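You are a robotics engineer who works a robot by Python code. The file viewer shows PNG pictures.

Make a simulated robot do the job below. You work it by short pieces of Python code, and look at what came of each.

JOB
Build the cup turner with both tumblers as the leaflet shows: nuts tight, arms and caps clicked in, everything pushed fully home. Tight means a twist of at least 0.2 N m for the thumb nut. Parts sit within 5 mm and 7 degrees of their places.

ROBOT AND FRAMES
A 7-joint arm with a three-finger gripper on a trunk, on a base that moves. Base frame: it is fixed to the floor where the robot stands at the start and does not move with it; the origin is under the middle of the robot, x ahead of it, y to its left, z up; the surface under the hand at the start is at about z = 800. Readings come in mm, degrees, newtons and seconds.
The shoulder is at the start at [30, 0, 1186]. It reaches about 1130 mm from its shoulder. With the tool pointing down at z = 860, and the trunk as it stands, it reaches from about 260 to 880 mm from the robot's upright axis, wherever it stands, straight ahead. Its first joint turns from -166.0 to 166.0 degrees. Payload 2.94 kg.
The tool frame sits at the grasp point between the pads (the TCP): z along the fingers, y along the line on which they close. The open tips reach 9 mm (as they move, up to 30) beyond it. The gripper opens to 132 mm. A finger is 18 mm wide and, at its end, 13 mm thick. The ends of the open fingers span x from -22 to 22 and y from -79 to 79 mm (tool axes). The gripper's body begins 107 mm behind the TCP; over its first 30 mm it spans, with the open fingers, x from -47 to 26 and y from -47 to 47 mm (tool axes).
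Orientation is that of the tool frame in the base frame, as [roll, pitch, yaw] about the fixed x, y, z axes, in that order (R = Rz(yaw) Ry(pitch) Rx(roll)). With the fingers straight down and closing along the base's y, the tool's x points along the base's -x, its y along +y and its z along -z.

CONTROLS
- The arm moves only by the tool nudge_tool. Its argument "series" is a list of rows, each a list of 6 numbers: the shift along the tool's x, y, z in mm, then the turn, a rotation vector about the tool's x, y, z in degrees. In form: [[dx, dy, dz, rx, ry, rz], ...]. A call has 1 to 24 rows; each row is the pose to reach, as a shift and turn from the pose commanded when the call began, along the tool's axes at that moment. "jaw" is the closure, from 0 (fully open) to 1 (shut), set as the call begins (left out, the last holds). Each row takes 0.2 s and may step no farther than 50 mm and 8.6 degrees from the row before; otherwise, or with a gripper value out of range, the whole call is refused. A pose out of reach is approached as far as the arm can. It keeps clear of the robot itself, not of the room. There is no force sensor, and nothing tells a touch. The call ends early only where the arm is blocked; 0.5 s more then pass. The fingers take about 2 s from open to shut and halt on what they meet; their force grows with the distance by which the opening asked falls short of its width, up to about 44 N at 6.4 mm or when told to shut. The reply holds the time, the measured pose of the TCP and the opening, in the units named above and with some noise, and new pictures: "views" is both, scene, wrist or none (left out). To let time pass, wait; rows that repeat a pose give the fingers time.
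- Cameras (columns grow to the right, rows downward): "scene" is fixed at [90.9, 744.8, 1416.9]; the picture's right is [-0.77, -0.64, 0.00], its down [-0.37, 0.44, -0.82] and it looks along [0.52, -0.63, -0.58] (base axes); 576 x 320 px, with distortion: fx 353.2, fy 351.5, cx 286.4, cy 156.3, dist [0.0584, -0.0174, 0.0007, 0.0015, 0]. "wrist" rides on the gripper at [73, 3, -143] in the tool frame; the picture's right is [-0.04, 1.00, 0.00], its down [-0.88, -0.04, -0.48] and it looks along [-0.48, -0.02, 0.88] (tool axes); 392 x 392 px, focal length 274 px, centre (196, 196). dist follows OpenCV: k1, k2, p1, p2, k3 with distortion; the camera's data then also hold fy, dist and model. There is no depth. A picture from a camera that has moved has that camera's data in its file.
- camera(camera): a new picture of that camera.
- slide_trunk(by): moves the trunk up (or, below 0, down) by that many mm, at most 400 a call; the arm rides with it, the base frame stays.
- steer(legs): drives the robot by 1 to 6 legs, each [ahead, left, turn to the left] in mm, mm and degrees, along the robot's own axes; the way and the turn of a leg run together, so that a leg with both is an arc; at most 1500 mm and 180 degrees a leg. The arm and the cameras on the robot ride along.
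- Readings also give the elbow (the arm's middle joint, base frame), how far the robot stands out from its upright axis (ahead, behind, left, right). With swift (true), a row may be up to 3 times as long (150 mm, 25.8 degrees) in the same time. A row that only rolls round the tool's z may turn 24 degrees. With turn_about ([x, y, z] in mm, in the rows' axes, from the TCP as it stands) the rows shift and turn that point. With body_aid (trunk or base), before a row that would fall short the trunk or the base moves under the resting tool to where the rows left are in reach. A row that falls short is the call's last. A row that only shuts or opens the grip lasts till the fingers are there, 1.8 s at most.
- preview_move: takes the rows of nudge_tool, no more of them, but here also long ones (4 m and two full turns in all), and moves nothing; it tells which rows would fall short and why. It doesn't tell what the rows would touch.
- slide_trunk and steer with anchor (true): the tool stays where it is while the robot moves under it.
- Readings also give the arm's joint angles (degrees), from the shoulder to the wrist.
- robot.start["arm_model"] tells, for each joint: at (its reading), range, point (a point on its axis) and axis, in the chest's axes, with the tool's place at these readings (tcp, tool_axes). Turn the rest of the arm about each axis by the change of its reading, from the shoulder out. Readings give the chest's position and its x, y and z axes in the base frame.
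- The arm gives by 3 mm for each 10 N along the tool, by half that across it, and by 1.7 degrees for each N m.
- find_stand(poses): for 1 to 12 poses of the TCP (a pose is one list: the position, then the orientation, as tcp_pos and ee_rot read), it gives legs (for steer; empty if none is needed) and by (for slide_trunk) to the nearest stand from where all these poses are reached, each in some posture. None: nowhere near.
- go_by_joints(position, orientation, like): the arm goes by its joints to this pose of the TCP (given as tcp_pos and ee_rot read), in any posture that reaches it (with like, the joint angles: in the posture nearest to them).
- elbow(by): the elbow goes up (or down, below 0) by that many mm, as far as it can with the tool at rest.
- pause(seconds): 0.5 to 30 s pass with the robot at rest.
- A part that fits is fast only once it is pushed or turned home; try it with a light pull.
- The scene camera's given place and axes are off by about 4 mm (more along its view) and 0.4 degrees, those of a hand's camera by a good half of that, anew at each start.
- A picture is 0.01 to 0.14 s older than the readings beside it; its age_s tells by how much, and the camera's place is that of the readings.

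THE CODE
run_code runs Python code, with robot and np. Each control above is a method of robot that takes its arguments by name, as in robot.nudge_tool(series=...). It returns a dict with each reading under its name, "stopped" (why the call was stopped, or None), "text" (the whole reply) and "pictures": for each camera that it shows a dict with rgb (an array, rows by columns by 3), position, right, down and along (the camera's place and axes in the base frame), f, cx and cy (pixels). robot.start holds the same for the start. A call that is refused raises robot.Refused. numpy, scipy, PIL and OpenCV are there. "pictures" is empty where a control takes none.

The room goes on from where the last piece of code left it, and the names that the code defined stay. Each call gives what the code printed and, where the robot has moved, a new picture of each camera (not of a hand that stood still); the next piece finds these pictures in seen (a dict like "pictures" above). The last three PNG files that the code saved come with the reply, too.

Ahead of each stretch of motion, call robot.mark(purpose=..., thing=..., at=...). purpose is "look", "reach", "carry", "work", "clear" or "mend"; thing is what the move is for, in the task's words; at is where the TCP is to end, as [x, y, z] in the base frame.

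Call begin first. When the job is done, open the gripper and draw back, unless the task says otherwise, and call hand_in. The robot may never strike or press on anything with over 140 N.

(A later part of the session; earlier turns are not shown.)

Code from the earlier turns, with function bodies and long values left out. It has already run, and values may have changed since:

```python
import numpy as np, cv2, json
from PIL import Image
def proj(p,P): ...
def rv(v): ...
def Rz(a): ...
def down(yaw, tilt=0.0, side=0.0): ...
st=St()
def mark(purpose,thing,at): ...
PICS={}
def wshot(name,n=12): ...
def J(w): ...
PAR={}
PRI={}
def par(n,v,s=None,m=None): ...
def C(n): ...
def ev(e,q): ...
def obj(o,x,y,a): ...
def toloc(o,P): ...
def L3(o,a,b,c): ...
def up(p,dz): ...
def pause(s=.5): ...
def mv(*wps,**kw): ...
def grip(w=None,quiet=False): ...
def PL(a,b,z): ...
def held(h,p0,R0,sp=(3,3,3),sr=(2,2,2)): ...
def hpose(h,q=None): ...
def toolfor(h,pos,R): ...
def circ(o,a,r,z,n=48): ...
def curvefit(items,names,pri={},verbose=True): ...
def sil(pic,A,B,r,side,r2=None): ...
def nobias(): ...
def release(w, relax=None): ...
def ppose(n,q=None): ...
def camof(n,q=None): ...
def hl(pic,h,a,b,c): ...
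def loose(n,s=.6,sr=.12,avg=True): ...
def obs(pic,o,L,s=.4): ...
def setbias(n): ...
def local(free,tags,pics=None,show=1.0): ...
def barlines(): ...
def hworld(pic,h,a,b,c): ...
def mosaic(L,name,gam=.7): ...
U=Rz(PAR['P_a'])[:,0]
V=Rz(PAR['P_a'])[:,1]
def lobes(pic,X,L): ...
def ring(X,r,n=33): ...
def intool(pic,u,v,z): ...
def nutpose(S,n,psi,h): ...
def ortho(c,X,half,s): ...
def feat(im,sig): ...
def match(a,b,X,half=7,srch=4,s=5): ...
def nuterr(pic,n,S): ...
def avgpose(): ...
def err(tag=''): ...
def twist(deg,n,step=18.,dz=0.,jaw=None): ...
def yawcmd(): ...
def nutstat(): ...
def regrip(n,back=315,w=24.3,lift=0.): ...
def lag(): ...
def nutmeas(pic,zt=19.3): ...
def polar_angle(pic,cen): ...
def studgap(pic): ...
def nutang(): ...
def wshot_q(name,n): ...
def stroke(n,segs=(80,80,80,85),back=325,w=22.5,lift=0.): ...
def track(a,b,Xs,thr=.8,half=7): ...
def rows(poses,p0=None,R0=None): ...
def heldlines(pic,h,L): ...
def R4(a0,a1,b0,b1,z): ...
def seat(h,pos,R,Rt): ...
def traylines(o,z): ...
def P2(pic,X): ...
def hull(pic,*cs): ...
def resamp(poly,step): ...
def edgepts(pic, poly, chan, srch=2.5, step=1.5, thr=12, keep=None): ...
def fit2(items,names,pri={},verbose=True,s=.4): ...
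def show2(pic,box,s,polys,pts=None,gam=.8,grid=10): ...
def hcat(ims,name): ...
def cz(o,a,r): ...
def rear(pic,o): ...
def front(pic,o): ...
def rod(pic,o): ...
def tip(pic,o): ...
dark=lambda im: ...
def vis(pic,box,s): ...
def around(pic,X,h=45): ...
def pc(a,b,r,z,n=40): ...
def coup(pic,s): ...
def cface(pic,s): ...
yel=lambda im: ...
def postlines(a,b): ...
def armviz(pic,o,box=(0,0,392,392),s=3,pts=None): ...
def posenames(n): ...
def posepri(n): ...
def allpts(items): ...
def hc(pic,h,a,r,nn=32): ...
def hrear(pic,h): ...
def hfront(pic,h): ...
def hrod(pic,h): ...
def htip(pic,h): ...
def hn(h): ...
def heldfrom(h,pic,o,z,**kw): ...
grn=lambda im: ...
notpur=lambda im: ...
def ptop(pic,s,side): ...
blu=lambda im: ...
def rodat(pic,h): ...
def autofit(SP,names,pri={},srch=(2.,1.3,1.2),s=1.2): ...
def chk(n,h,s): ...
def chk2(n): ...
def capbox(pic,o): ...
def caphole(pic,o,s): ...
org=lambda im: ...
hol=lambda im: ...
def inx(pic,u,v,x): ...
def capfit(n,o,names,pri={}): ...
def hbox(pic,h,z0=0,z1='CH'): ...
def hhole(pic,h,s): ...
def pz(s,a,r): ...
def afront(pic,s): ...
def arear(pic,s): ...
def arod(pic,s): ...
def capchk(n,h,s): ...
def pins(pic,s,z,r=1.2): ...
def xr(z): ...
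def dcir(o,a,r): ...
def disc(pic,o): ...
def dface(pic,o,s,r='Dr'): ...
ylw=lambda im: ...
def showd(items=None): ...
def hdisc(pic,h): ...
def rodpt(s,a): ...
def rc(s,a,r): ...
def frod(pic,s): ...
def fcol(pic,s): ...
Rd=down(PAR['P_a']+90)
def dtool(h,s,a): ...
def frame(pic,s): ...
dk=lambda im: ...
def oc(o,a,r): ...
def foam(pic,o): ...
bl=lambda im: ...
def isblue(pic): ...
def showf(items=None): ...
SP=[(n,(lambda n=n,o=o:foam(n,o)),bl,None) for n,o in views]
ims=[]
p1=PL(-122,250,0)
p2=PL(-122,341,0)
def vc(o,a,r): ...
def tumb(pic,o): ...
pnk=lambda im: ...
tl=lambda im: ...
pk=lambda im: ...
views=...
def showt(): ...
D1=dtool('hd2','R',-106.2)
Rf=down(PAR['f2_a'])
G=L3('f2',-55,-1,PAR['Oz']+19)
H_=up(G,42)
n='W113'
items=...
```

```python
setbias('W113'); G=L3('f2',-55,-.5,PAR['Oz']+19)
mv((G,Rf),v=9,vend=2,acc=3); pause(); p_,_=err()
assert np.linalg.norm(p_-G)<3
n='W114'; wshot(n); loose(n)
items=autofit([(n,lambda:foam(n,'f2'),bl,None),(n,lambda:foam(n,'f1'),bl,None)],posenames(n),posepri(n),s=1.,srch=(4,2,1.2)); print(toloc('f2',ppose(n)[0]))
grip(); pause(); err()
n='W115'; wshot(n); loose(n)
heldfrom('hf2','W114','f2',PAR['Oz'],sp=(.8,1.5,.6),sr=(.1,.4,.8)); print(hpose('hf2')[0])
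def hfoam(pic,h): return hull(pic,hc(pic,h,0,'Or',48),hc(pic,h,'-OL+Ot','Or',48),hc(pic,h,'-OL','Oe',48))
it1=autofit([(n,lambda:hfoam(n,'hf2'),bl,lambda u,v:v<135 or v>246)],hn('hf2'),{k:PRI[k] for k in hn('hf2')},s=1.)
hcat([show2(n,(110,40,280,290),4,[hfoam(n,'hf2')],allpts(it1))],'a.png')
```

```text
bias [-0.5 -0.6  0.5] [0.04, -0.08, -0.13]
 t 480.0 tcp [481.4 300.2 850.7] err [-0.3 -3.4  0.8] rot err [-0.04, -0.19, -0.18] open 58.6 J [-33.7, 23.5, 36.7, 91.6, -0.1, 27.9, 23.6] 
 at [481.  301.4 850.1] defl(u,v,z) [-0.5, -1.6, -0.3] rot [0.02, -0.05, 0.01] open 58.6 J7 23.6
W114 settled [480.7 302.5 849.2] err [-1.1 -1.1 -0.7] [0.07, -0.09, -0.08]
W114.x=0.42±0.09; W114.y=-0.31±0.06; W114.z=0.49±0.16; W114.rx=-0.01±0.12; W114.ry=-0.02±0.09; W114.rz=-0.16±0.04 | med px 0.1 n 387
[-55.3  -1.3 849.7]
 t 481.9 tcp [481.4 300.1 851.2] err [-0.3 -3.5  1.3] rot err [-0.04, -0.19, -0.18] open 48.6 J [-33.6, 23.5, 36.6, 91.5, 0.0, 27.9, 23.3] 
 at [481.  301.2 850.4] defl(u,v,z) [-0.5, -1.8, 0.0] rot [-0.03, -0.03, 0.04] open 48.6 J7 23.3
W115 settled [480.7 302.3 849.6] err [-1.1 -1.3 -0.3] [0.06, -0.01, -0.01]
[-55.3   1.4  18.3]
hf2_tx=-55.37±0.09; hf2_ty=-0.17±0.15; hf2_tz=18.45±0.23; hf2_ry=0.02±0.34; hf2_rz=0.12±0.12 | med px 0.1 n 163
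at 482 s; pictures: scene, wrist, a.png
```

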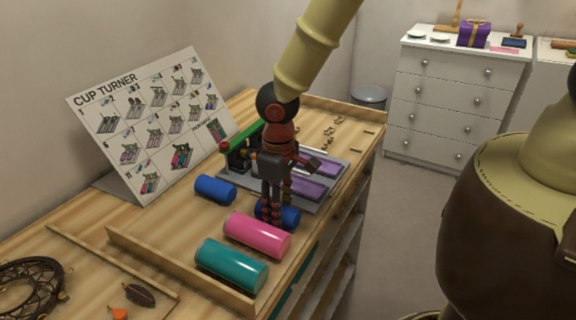

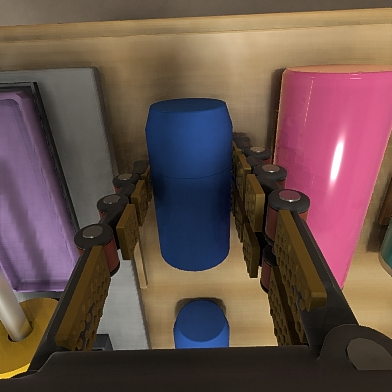

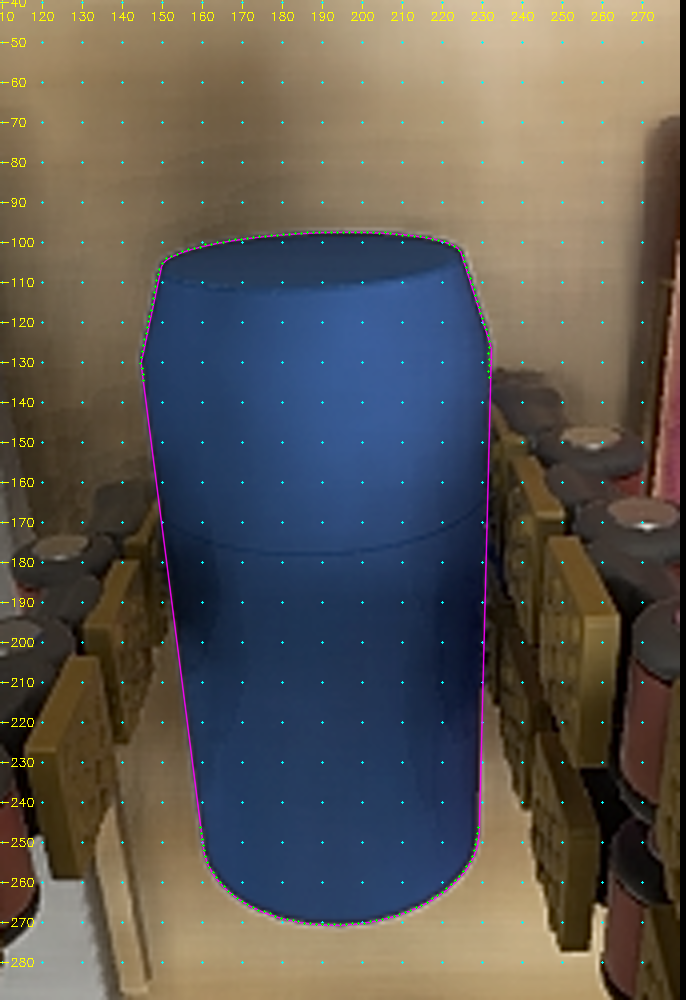

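```python
Rf=down(PAR['P_a'])
def ftool(h,s,a): return toolfor(h,PL(*rodpt(s,a)),Rz(PAR['P_a']))
mark('carry','right foam',ftool('hf2','R',-155.5)[0])
G=st.p+st.b
F0,Rf=ftool('hf2','R',-232.5)
mv((up(G,46),Rf),(seat('hf2',PL(-250,105,878),None,Rf),Rf),(seat('hf2',PL(-250,-52.3,872.7),None,Rf),Rf),(F0,Rf),v=30,blend=22,vend=3,acc=5); pause(); err()
n='W116'; wshot(n); loose(n)
def sdisc(pic,s): return hull(pic,rc(s,-100.6,27.5),rc(s,-112.6,27.5))
hcat([show2(n,(0,0,392,392),3,[hfoam(n,'hf2')]+[f(n,s) for s in 'LR' for f in (frod,sdisc,frame)],grid=20)],'a.png')
```

```text
t 485.8 tcp [438.5  66.6 891. ] err [ 0.3 -1.3  0.3] rot err [-0.21, 0.14, -0.32] open 48.6 J [-9.3, 6.2, 41.2, 110.7, -0.4, 21.7, -0.6] 
 at [437.8  67.5 891.1] defl(u,v,z) [0.1, 0.1, -0.1] rot [-0.17, 0.1, -0.14] open 48.6 J7 -0.7
W116 settled [437.1  68.4 891.3] err [-1.1  0.5  0.6] [-0.07, 0.0, -0.22]
at 486 s; pictures: scene, wrist, a.png
```

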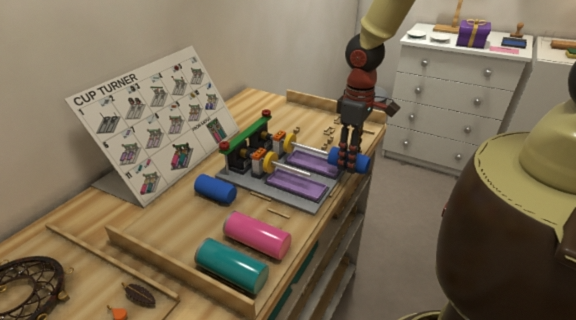

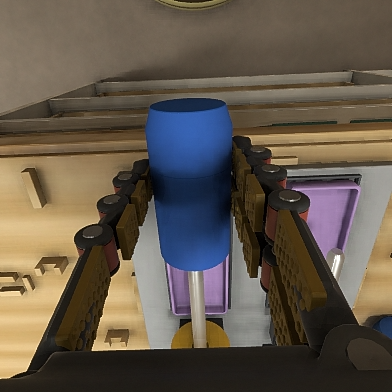

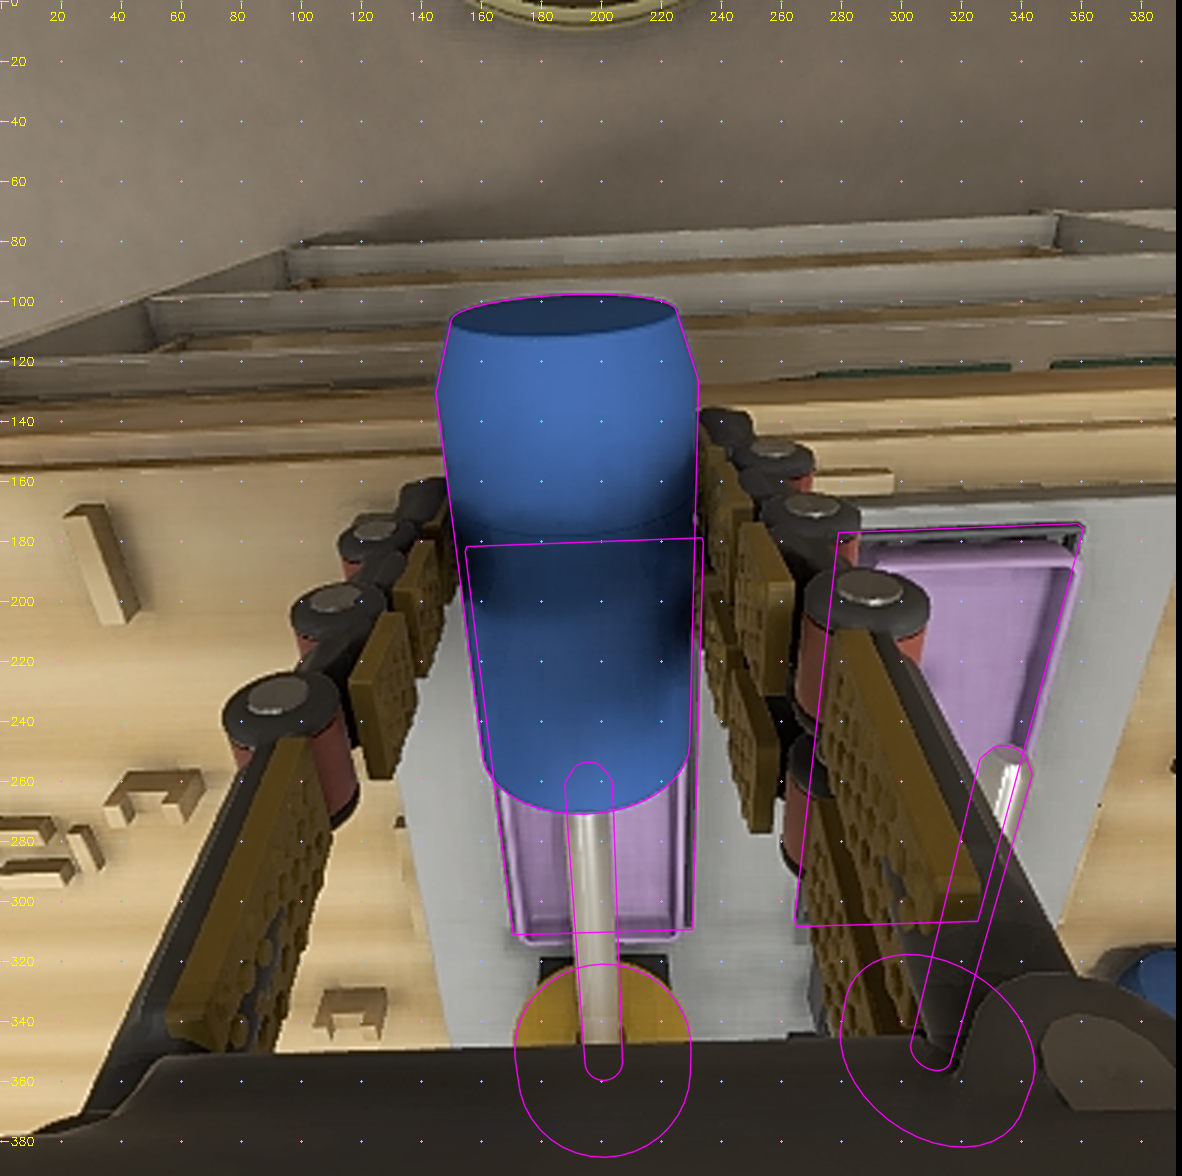

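```python
n='W116'
SP=[(n,lambda:frod(n,'R'),notpur,lambda u,v:274<v<310),(n,lambda:frod(n,'L'),notpur,lambda u,v:v<262 and u<338),(n,lambda:frame(n,'L'),dk,lambda u,v:v<200 and u>292),(n,lambda:sdisc(n,'R'),ylw,lambda u,v:v<345 and abs(u-200)>10)]
items=autofit(SP,posenames(n),posepri(n)); setbias(n)
c=toloc('P',hworld(n,'hf2',0,0,0)); c2=toloc('P',hworld(n,'hf2',-67,0,0)); print('foam',c,c2,'rod',rodpt('R',c[0]))
PAR['EzR']=872.3
mark('work','right foam onto its arm',ftool('hf2','R',-155.5)[0])
mv(ftool('hf2','R',-226),ftool('hf2','R',-208),v=3,blend=2,vend=3); pause(); err()
n='W117'; wshot(n); loose(n)
hcat([show2(n,(110,80,290,350),4,[hfoam(n,'hf2'),frod(n,'R'),sdisc(n,'R')])],'a.png')
```

```text
W116.x=1.74±0.31; W116.y=0.05±0.28; W116.z=-0.49±0.51; W116.rx=-0.62±0.21; W116.ry=-0.06±0.13; W116.rz=-0.07±0.10 | med px 0.2 n 165
bias [0.7 0.5 0.1] [-0.69, -0.05, -0.29]
foam [-231.2  -51.8  872.2] [-298.2  -51.6  872.4] rod [-231.2  -52.3  872.8]
 t 488.3 tcp [460.4  69.4 891.9] err [-0.7 -1.9  1.4] rot err [-0.23, 0.19, 0.03] open 48.6 J [-8.7, 8.5, 40.2, 107.7, 1.3, 23.5, -3.2] 
 at [460.5  69.5 891. ] defl(u,v,z) [-1.7, -2.0, 0.3] rot [0.45, 0.21, 0.34] open 48.6 J7 -3.1
W117 settled [460.6  69.5 890. ] err [-0.5 -1.8 -0.5] [-0.25, 0.12, 0.08]
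at 489 s; pictures: scene, wrist, a.png
```

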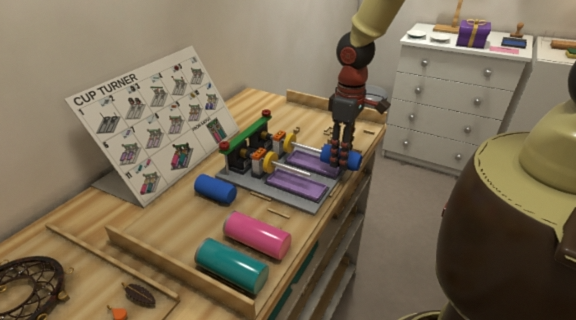

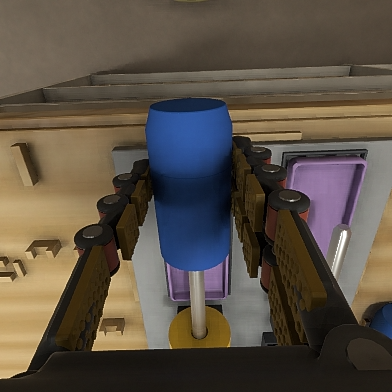

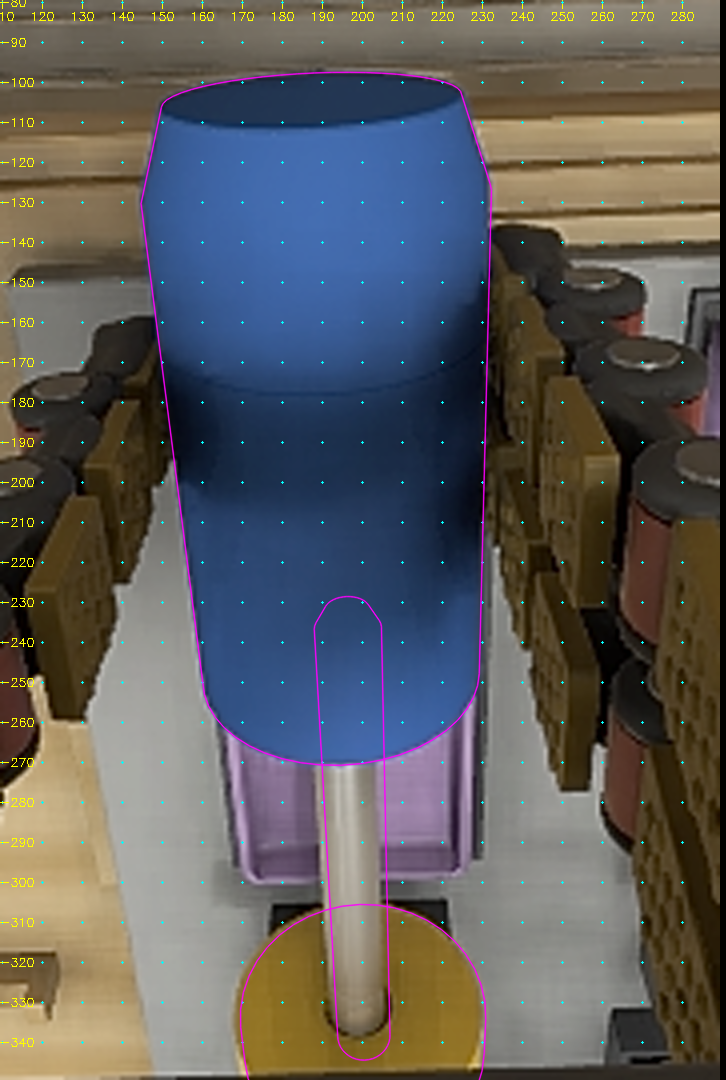

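```python
st.bR=rv([-.3,.1,-.05]); st.b=st.b-1.6*V-.7*U
mv(ftool('hf2','R',-163),v=6,vend=3,acc=2); p_,_=err()
mv(ftool('hf2','R',-151),v=2.5,vend=2); pause(); err()
n='W118'; wshot(n); loose(n)
def fchk(n,h,s):
    o={'L':'R','R':'L'}[s]
    items=autofit([(n,lambda:sdisc(n,s),ylw,lambda u,v:abs(u-198)>14 and v>272),(n,lambda:frame(n,o),dk,lambda u,v:v<135)],posenames(n),posepri(n))
    print('foam face',toloc('P',hworld(n,h,0,0,0)),'front',toloc('P',hworld(n,h,-100,0,0)))
    return show2(n,(110,80,290,350),4,[hfoam(n,h),frod(n,s),sdisc(n,s)],allpts(items))
i1=fchk(n,'hf2','R'); hcat([i1],'a.png')
```

```text
t 490.8 tcp [505.4  79.8 891.6] err [-0.4 -1.3  1.3] rot err [-0.12, 0.19, -0.13] open 48.6 J [-9.1, 13.2, 38.3, 101.5, 0.7, 26.9, -1.8] 
 at [505.3  79.7 891.2] defl(u,v,z) [-0.8, -0.0, 0.8] rot [0.23, 0.12, -0.05] open 48.6 J7 -1.8
 t 491.9 tcp [511.8  81.1 889.7] err [-5.8 -2.1 -0.5] rot err [-0.16, 0.39, -0.23] open 48.6 J [-9.2, 14.3, 37.9, 100.1, 0.6, 27.7, -1.5] 
 at [512.6  81.5 890. ] defl(u,v,z) [-5.3, 0.4, -0.3] rot [0.16, 0.36, -0.15] open 48.6 J7 -1.5
W118 settled [513.3  81.7 890.5] err [-4.3 -1.6  0.2] [-0.1, 0.44, -0.07]
W118.x=-0.73±0.22; W118.y=-0.10±0.22; W118.z=-0.67±0.31; W118.rx=-0.40±0.19; W118.ry=-0.02±0.12; W118.rz=-0.20±0.09 | med px 0.3 n 237
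foam face [-156.3  -52.1  871.1] front [-256.3  -51.7  871.7]
at 492 s; pictures: scene, wrist, a.png
```

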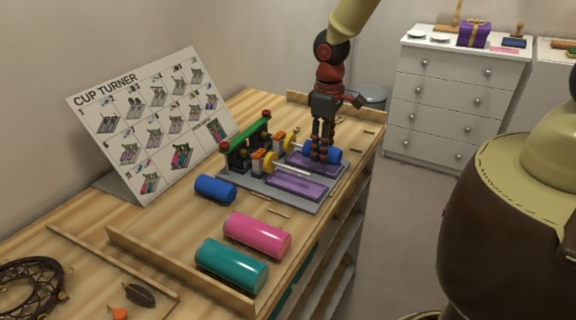

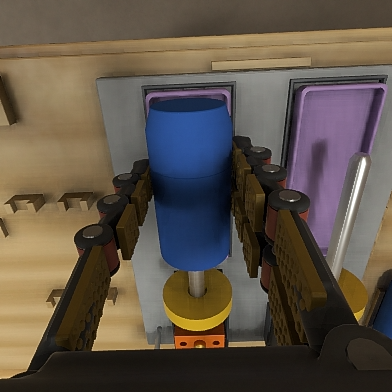

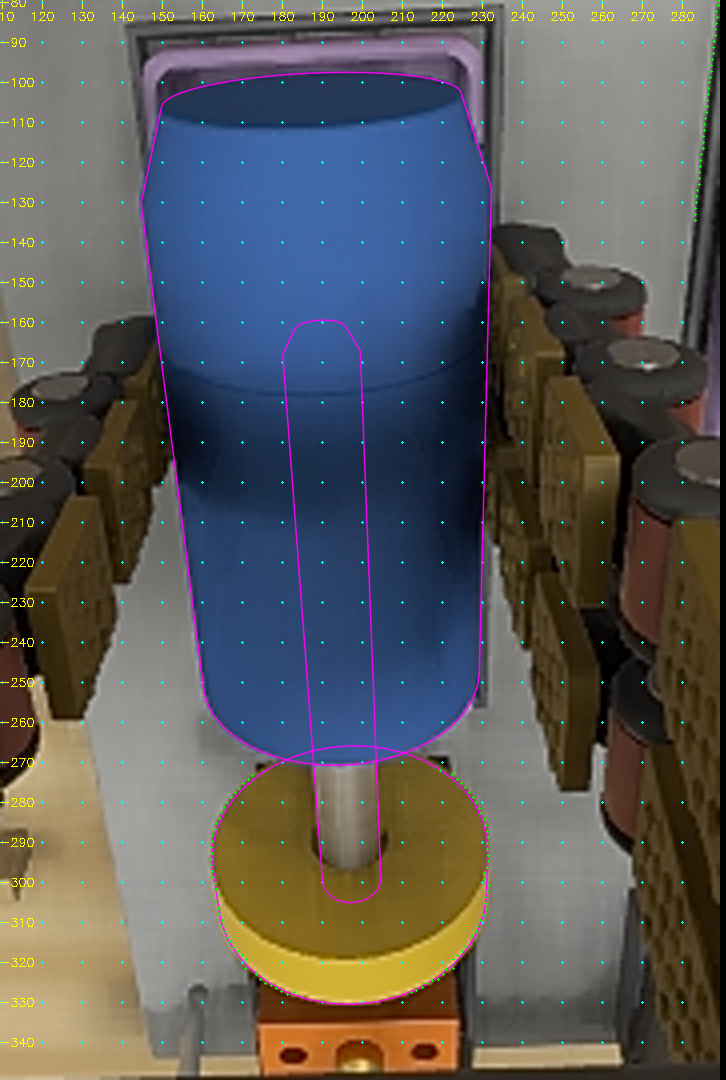

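```python
mv(ftool('hf2','R',-149),v=2); pause(); err()
n='W119'; wshot(n); loose(n); i2=fchk(n,'hf2','R'); hcat([i1,i2],'a.png')
```

```text
t 493.0 tcp [512.   81.3 889.5] err [-7.5 -2.3 -0.7] rot err [-0.19, 0.58, -0.33] open 48.6 J [-9.3, 14.7, 37.8, 99.7, 0.6, 28.2, -1.5] 
 at [512.2  80.9 889.9] defl(u,v,z) [-7.8, -0.1, -0.4] rot [0.14, 0.65, -0.21] open 48.6 J7 -1.5
W119 settled [512.3  80.6 890.3] err [-7.2 -3.   0.1] [-0.21, 0.8, -0.18]
W119.x=0.43±0.25; W119.y=0.98±0.23; W119.z=-0.56±0.31; W119.rx=-0.29±0.21; W119.ry=-0.12±0.14; W119.rz=-0.14±0.10 | med px 0.3 n 237
foam face [-156.3  -52.2  870.8] front [-256.3  -51.7  871.8]
at 494 s; pictures: scene, wrist, a.png
```

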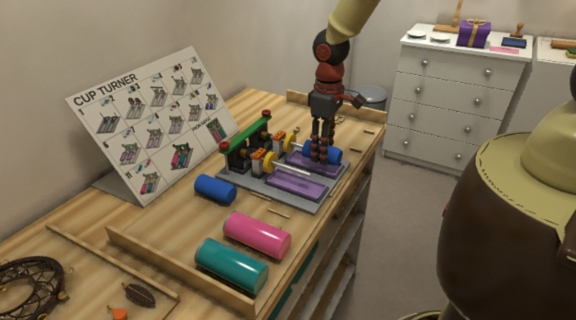

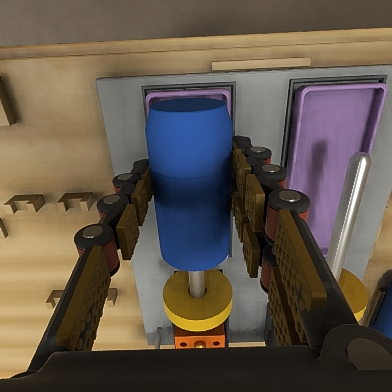

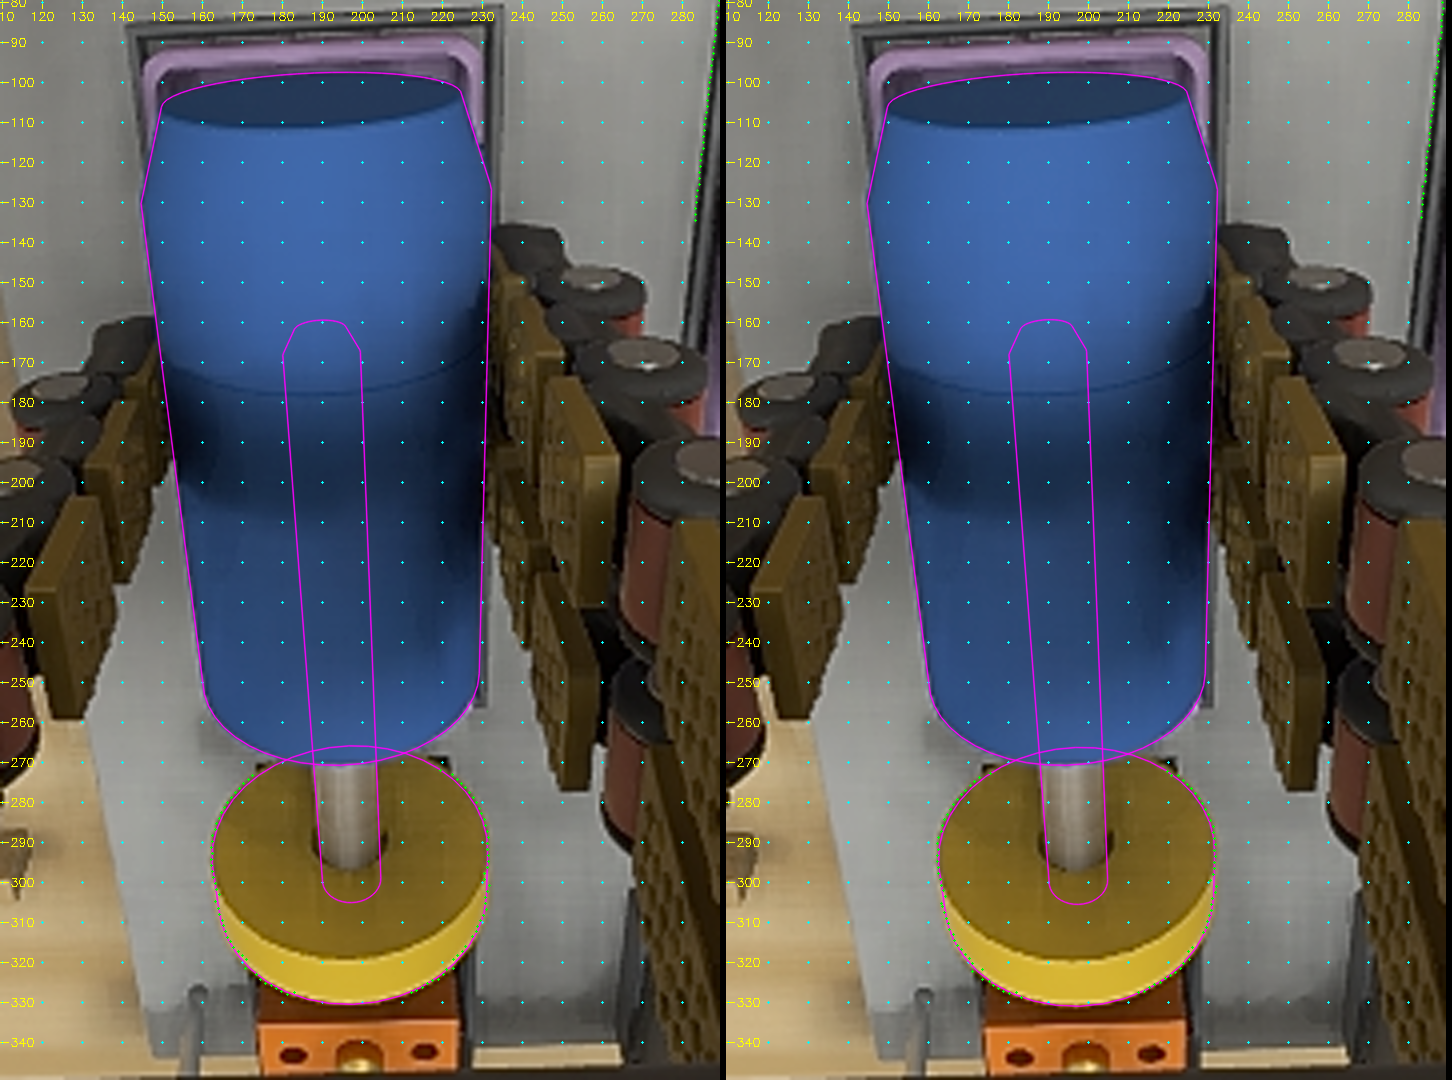

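```python
F1,Rf=ftool('hf2','R',-155.3)
mark('clear','right foam',up(F1,55))
mv((F1,Rf),v=4,quiet=True); grip(60,quiet=True)
Rf=down(PAR['f1_a']); G=L3('f1',-55,0,PAR['Oz']+19)
mark('reach','left foam',G)
st.b=np.array([0,-1.3,1.0]); st.bR=np.eye(3)
H_=up(G,42)
mv((up(F1,62),Rf),(up(G,100),Rf),(H_,Rf),v=32,blend=22,vend=3,acc=5); pause(); err()
n='W120'; wshot(n); loose(n)
items=autofit([(n,lambda:foam(n,'f1'),bl,None)],posenames(n),posepri(n),s=1.,srch=(4,2,1.2)); print(toloc('f1',ppose(n)[0]))
hcat([show2(n,(0,0,392,392),3,[foam(n,'f1')],allpts(items),grid=20)],'a.png')
```

```text
t 499.2 tcp [658.  334.4 892.4] err [ 0.1 -2.4  1. ] rot err [0.2, 0.04, 0.25] open 59.5 J [-27.9, 41.1, 24.1, 66.5, 0.2, 47.8, 17.5] 
 at [658.1 334.4 892. ] defl(u,v,z) [-0.0, -1.1, -0.4] rot [0.23, 0.03, 0.19] open 59.5 J7 17.5
W120 settled [658.3 334.4 891.7] err [ 0.4 -2.5  0.3] [0.26, 0.03, 0.12]
W120.x=-0.17±0.18; W120.y=0.34±0.14; W120.z=-0.07±0.25; W120.rx=-0.03±0.12; W120.ry=0.01±0.12; W120.rz=-0.16±0.12 | med px 0.2 n 262
[-55.   -0.8 891.6]
at 500 s; pictures: scene, wrist, a.png
```

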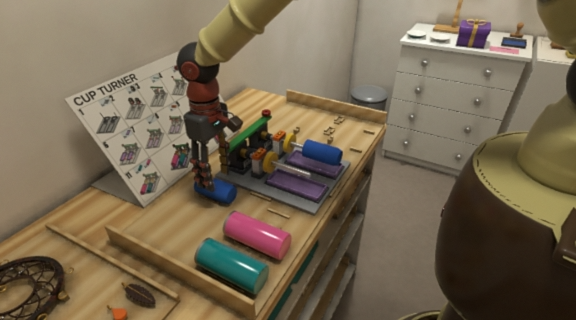

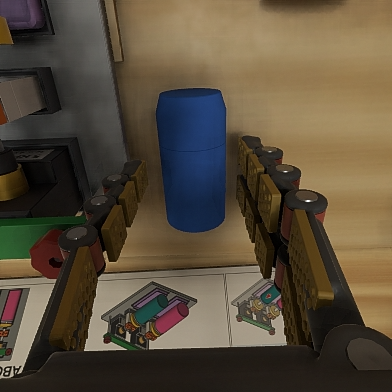

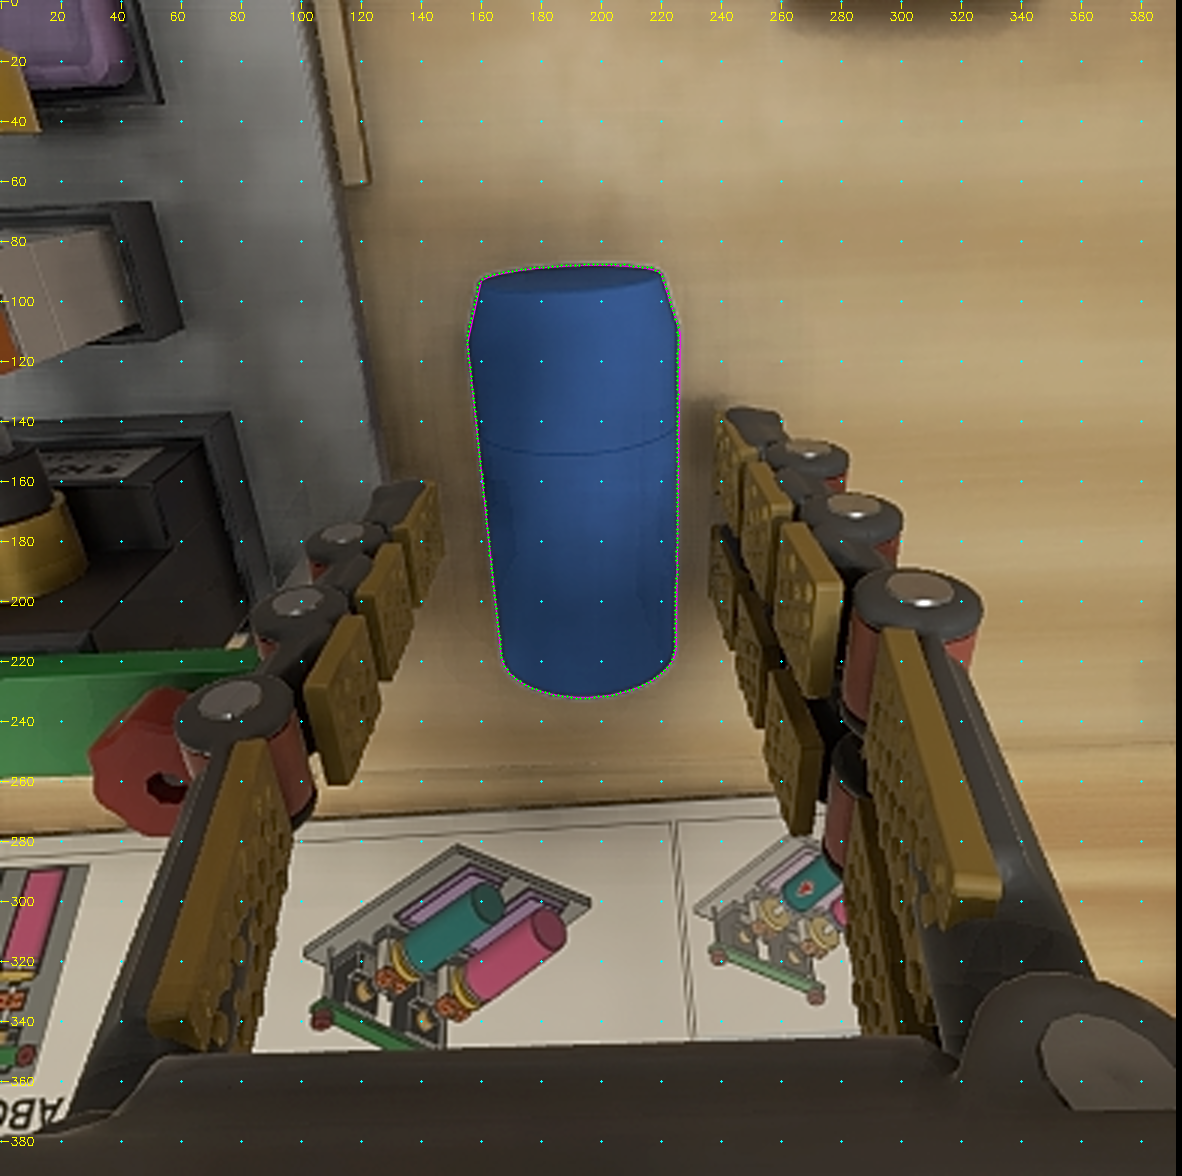

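```python
setbias('W120'); G=L3('f1',-55,0,PAR['Oz']+19)
mv((G,Rf),v=9,vend=2,acc=3); pause(); p_,_=err()
assert np.linalg.norm(p_-G)<3
n='W121'; wshot(n); loose(n)
items=autofit([(n,lambda:foam(n,'f1'),bl,None)],posenames(n),posepri(n),s=1.,srch=(4,2,1.2)); print(toloc('f1',ppose(n)[0]))
grip(); pause(); err()
n='W122'; wshot(n); loose(n)
heldfrom('hf1','W121','f1',PAR['Oz'],sp=(.8,1.5,.6),sr=(.1,.4,.8)); print(hpose('hf1')[0])
it1=autofit([(n,lambda:hfoam(n,'hf1'),bl,lambda u,v:v<135 or v>246)],hn('hf1'),{k:PRI[k] for k in hn('hf1')},s=1.,srch=(3,2,1.2))
assert 46<st.last['opening']<51
mark('carry','left foam',ftool('hf1','L',-156)[0])
F0,Rf=ftool('hf1','L',-232.5)
mv((up(G,48),Rf),(seat('hf1',PL(-250,140,879),None,Rf),Rf),(seat('hf1',PL(-250,51.8,872),None,Rf),Rf),(F0,Rf),v=32,blend=25,vend=3,acc=5); pause(); err()
n='W123'; wshot(n); loose(n)
for k,v in dict(YaR=-156.3,YbR=-52.3,YzR=871.3,YaL=-156.3,YbL=51.8,YzL=871.3).items(): par(k,v)
def sfoam(pic,s): a,b,z=[PAR['Y'+k+s] for k in 'abz']; return hull(pic,pc(a,b,25.05,z),pc(a-87,b,25.05,z),pc(a-99.8,b,20.6,z))
SP=[(n,lambda:frod(n,'L'),notpur,lambda u,v:274<v<310),(n,lambda:sfoam(n,'R'),bl,lambda u,v:u<75),(n,lambda:sdisc(n,'L'),ylw,lambda u,v:v<345 and abs(u-200)>10)]
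items=autofit(SP,posenames(n),posepri(n),s=1.6)
c=toloc('P',hworld(n,'hf1',0,0,0)); c2=toloc('P',hworld(n,'hf1',-67,0,0)); print('foam',c,c2,'rod',rodpt('L',c[0]))
hcat([show2(n,(0,60,392,360),3,[hfoam(n,'hf1'),sfoam(n,'R')]+[f(n,s) for s in 'L' for f in (frod,sdisc,frame)],allpts(items),grid=20)],'a.png')
```

```text
bias [ 0.2 -2.1  0.2] [0.23, 0.04, -0.03]
 t 501.3 tcp [657.7 336.  851.5] err [-0.  -1.6  1.3] rot err [-0.03, -0.21, 0.01] open 59.5 J [-28.2, 44.5, 25.0, 65.0, -0.5, 45.1, 18.3] 
 at [658.2 336.  851. ] defl(u,v,z) [0.4, 0.4, 0.6] rot [-0.29, -0.2, 0.13] open 59.5 J7 18.3
W121 settled [659.  336.3 850.8] err [ 1.3 -1.4  0.6] [-0.07, -0.2, 0.17]
W121.x=-1.25±0.10; W121.y=-0.30±0.06; W121.z=0.01±0.16; W121.rx=0.01±0.12; W121.ry=0.08±0.12; W121.rz=-0.28±0.09 | med px 0.1 n 311
[-55.    0.5 850.8]
 t 503.2 tcp [658.5 336.7 850.8] err [ 0.8 -0.9  0.6] rot err [-0.03, -0.21, 0.01] open 48.2 J [-28.2, 44.5, 25.1, 65.0, -0.4, 44.9, 18.3] 
 at [658.6 336.5 850.4] defl(u,v,z) [0.8, 0.9, 0.0] rot [-0.23, -0.35, 0.05] open 48.2 J7 18.3
W122 settled [658.6 336.4 850. ] err [ 0.9 -1.3 -0.2] [0.01, -0.31, 0.02]
[-55.   -0.3  19.5]
hf1_tx=-54.72±0.10; hf1_ty=-0.14±0.16; hf1_tz=18.67±0.25; hf1_ry=0.07±0.35; hf1_rz=-0.03±0.13 | med px 0.1 n 163
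 t 507.8 tcp [418.7 171.5 891.3] err [-0.6 -0.7  1.3] rot err [-0.05, -0.02, -0.0] open 48.2 J [-24.0, 6.9, 41.4, 109.0, -1.6, 22.4, 15.2] 
 at [419.  172.  890.6] defl(u,v,z) [-0.1, 2.0, 0.4] rot [-0.23, -0.1, 0.02] open 48.2 J7 15.2
W123 settled [418.9 172.5 890. ] err [-0.3  0.2  0. ] [0.05, -0.08, -0.03]
W123.x=0.61±0.25; W123.y=-1.01±0.28; W123.z=0.22±0.34; W123.rx=-0.03±0.11; W123.ry=0.04±0.11; W123.rz=-0.05±0.11 | med px 0.11 n 219
foam [-232.2   53.   871.8] [-299.2   53.1  871.7] rod [-232.2   51.8  871.7]
at 508 s; pictures: scene, wrist, a.png
```

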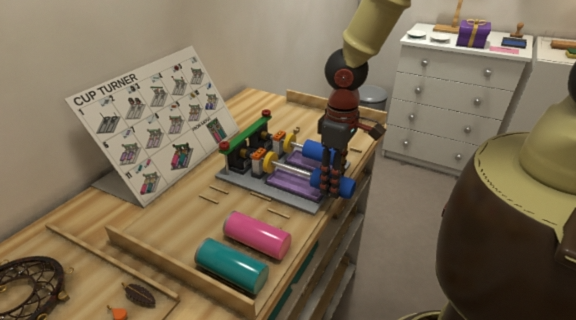

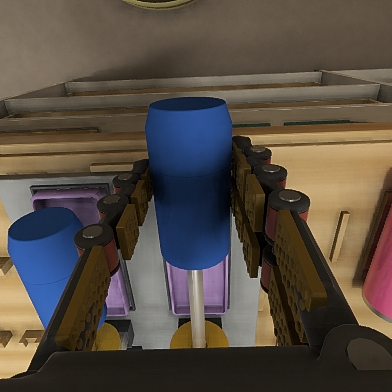

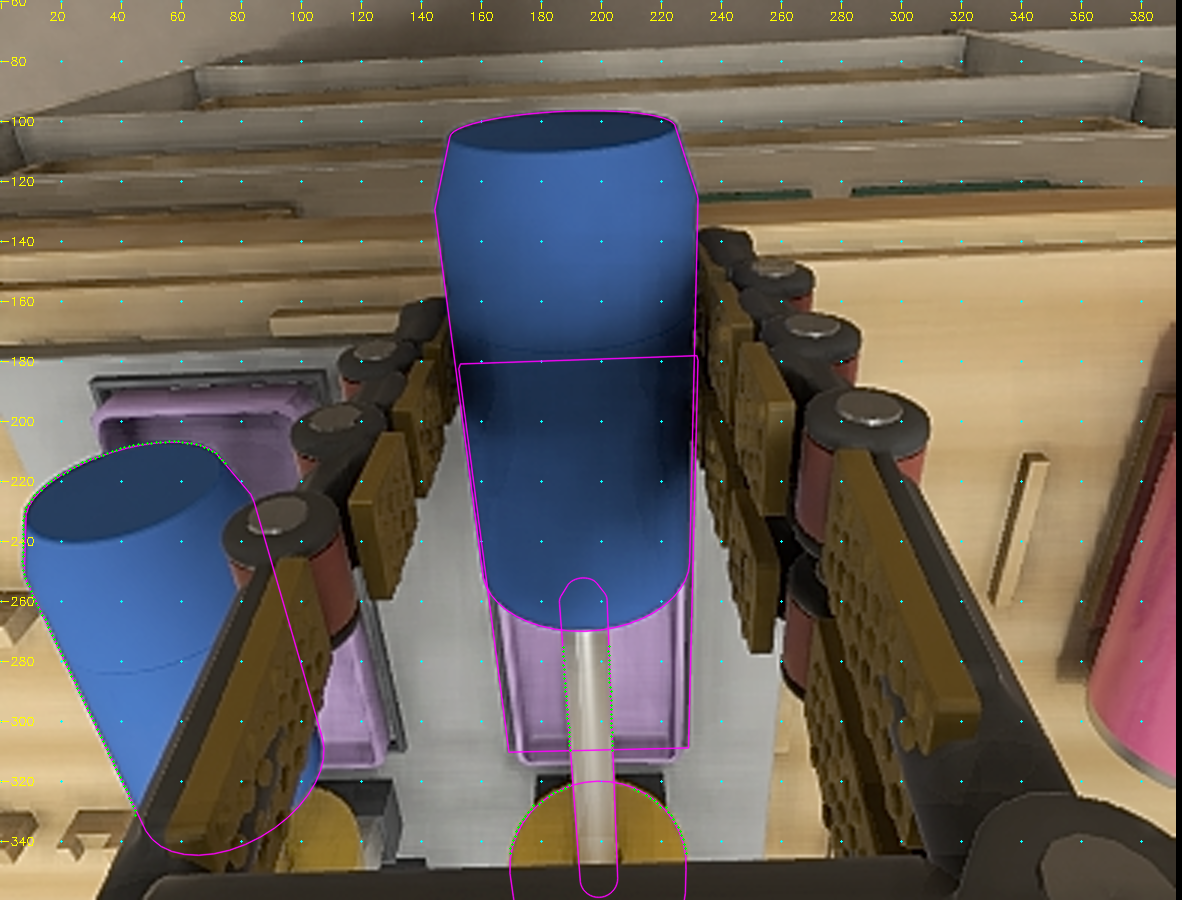

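```python
setbias('W123'); st.b=st.b-.7*V
mark('work','left foam onto its arm',ftool('hf1','L',-156)[0])
mv(ftool('hf1','L',-226),ftool('hf1','L',-208),v=3.5,blend=2,vend=3); p_,_=err()
e=Rz(PAR['P_a']).T@(p_-st.p-st.b); assert e[0]>-4
st.b=st.b+V*e[1]*.6+U*e[0]*.4
mv(ftool('hf1','L',-163),ftool('hf1','L',-150.5),v=6,vend=1.5,acc=.6,blend=1); pause(); err()
n='W124'; wshot(n); loose(n)
items=autofit([(n,lambda:sdisc(n,'L'),ylw,lambda u,v:abs(u-198)>14 and v>272),(n,lambda:sfoam(n,'R'),bl,lambda u,v:v<200 and u<85)],posenames(n),posepri(n))
print('foam face',toloc('P',hworld(n,'hf1',0,0,0)),'front',toloc('P',hworld(n,'hf1',-100,0,0)))
hcat([show2(n,(0,60,392,360),3,[hfoam(n,'hf1'),sfoam(n,'R'),sdisc(n,'L')],allpts(items),grid=20)],'a.png')
```

```text
bias [ 0.3 -0.8  0.2] [0.02, -0.04, -0.08]
 t 510.0 tcp [442.4 173.  889.6] err [-0.8 -2.9 -0.3] rot err [-0.28, -0.01, -0.05] open 48.2 J [-23.1, 9.4, 40.4, 105.7, -1.3, 24.3, 13.9] 
 at [442.8 174.3 890.3] defl(u,v,z) [-0.8, -0.1, 0.2] rot [-0.23, 0.03, 0.06] open 48.2 J7 13.9
 t 512.9 tcp [494.7 183.3 890. ] err [-5.4 -3.   0.2] rot err [-0.37, 0.48, -0.15] open 48.2 J [-21.6, 16.3, 36.1, 99.2, -1.0, 28.5, 12.2] 
 at [494.7 183.7 890. ] defl(u,v,z) [-5.5, -0.0, -0.0] rot [-0.39, 0.4, 0.01] open 48.2 J7 12.3
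W124 settled [494.8 184.  890. ] err [-5.3 -2.3  0.2] [-0.41, 0.43, 0.01]
W124.x=0.24±0.19; W124.y=-0.22±0.17; W124.z=-0.47±0.25; W124.rx=0.06±0.11; W124.ry=-0.05±0.12; W124.rz=-0.13±0.08 | med px 0.29 n 189
foam face [-155.9   51.5  870.6] front [-255.9   51.6  871.4]
at 513 s; pictures: scene, wrist, a.png
```

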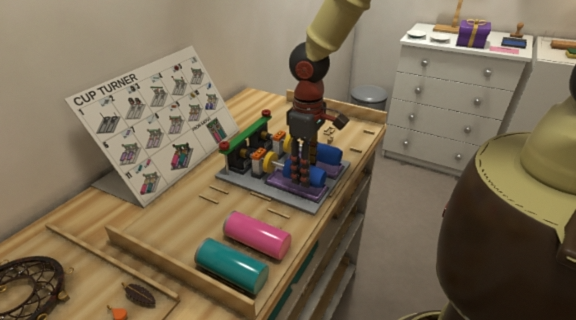

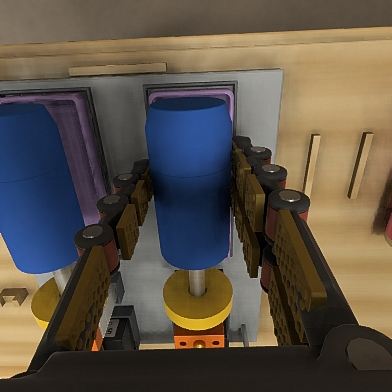

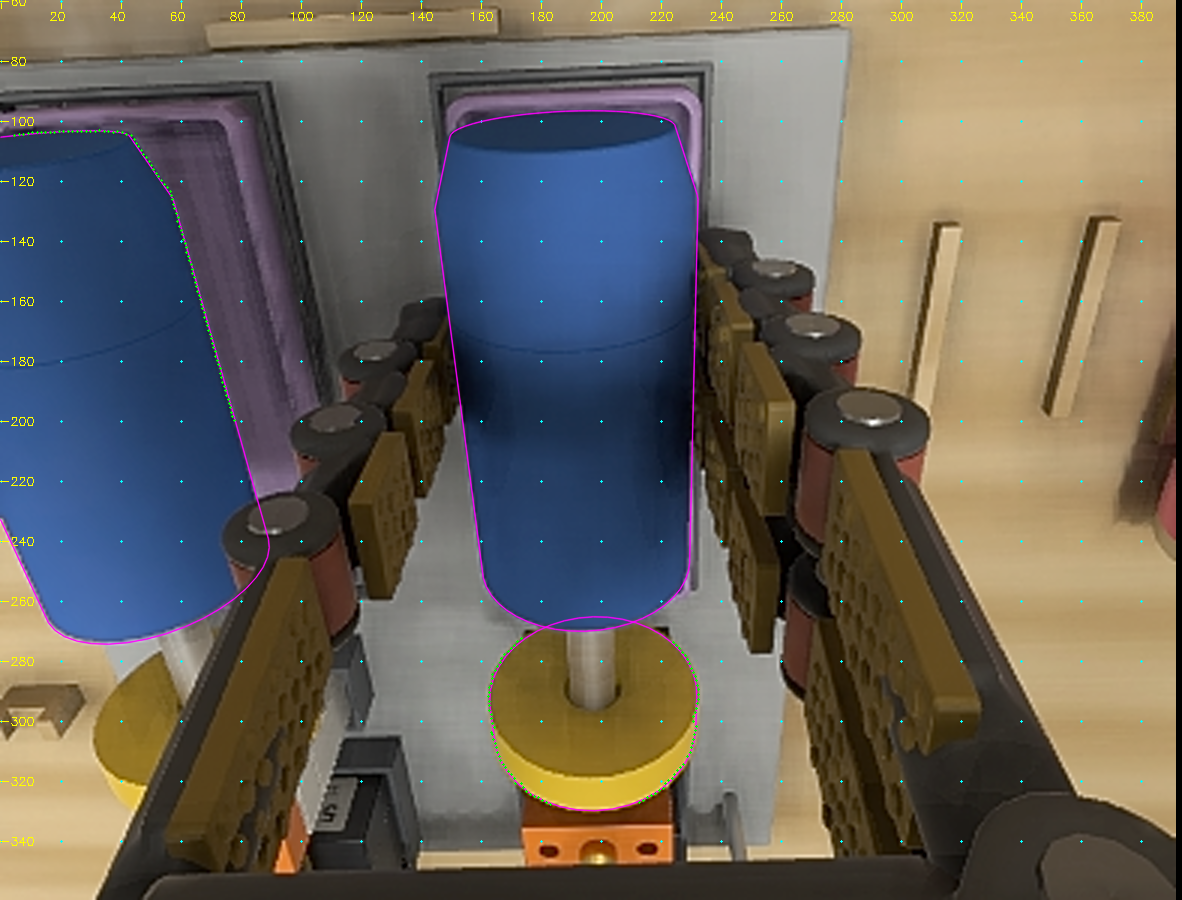

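```python
hcat([show2('W11',(200,0,392,260),5,[tumb('W11','uT'),tumb('W11','uP')]+[P2('W11',[PL(-100,391,z),PL(-250,391,z)]) for z in (807,852)],grid=20),show2('W113',(250,40,392,270),5,[tumb('W113','uT'),tumb('W113','uP')],grid=20)],'a.png')
hcat([show2('W41',(0,215,135,345),7,[tumb('W41','uT'),tumb('W41','uP')]+[P2('W41',[PL(-200,391,z),PL(-300,391,z)]) for z in (807,852)],grid=10),show2('W4',(150,0,392,300),3,[tumb('W4','uT')]+[P2('W4',[PL(-130,391,z),PL(90,391,z)]) for z in (807,852)],grid=20)],'b.png')
```

```text
at 513 s; pictures: a.png, b.png
```

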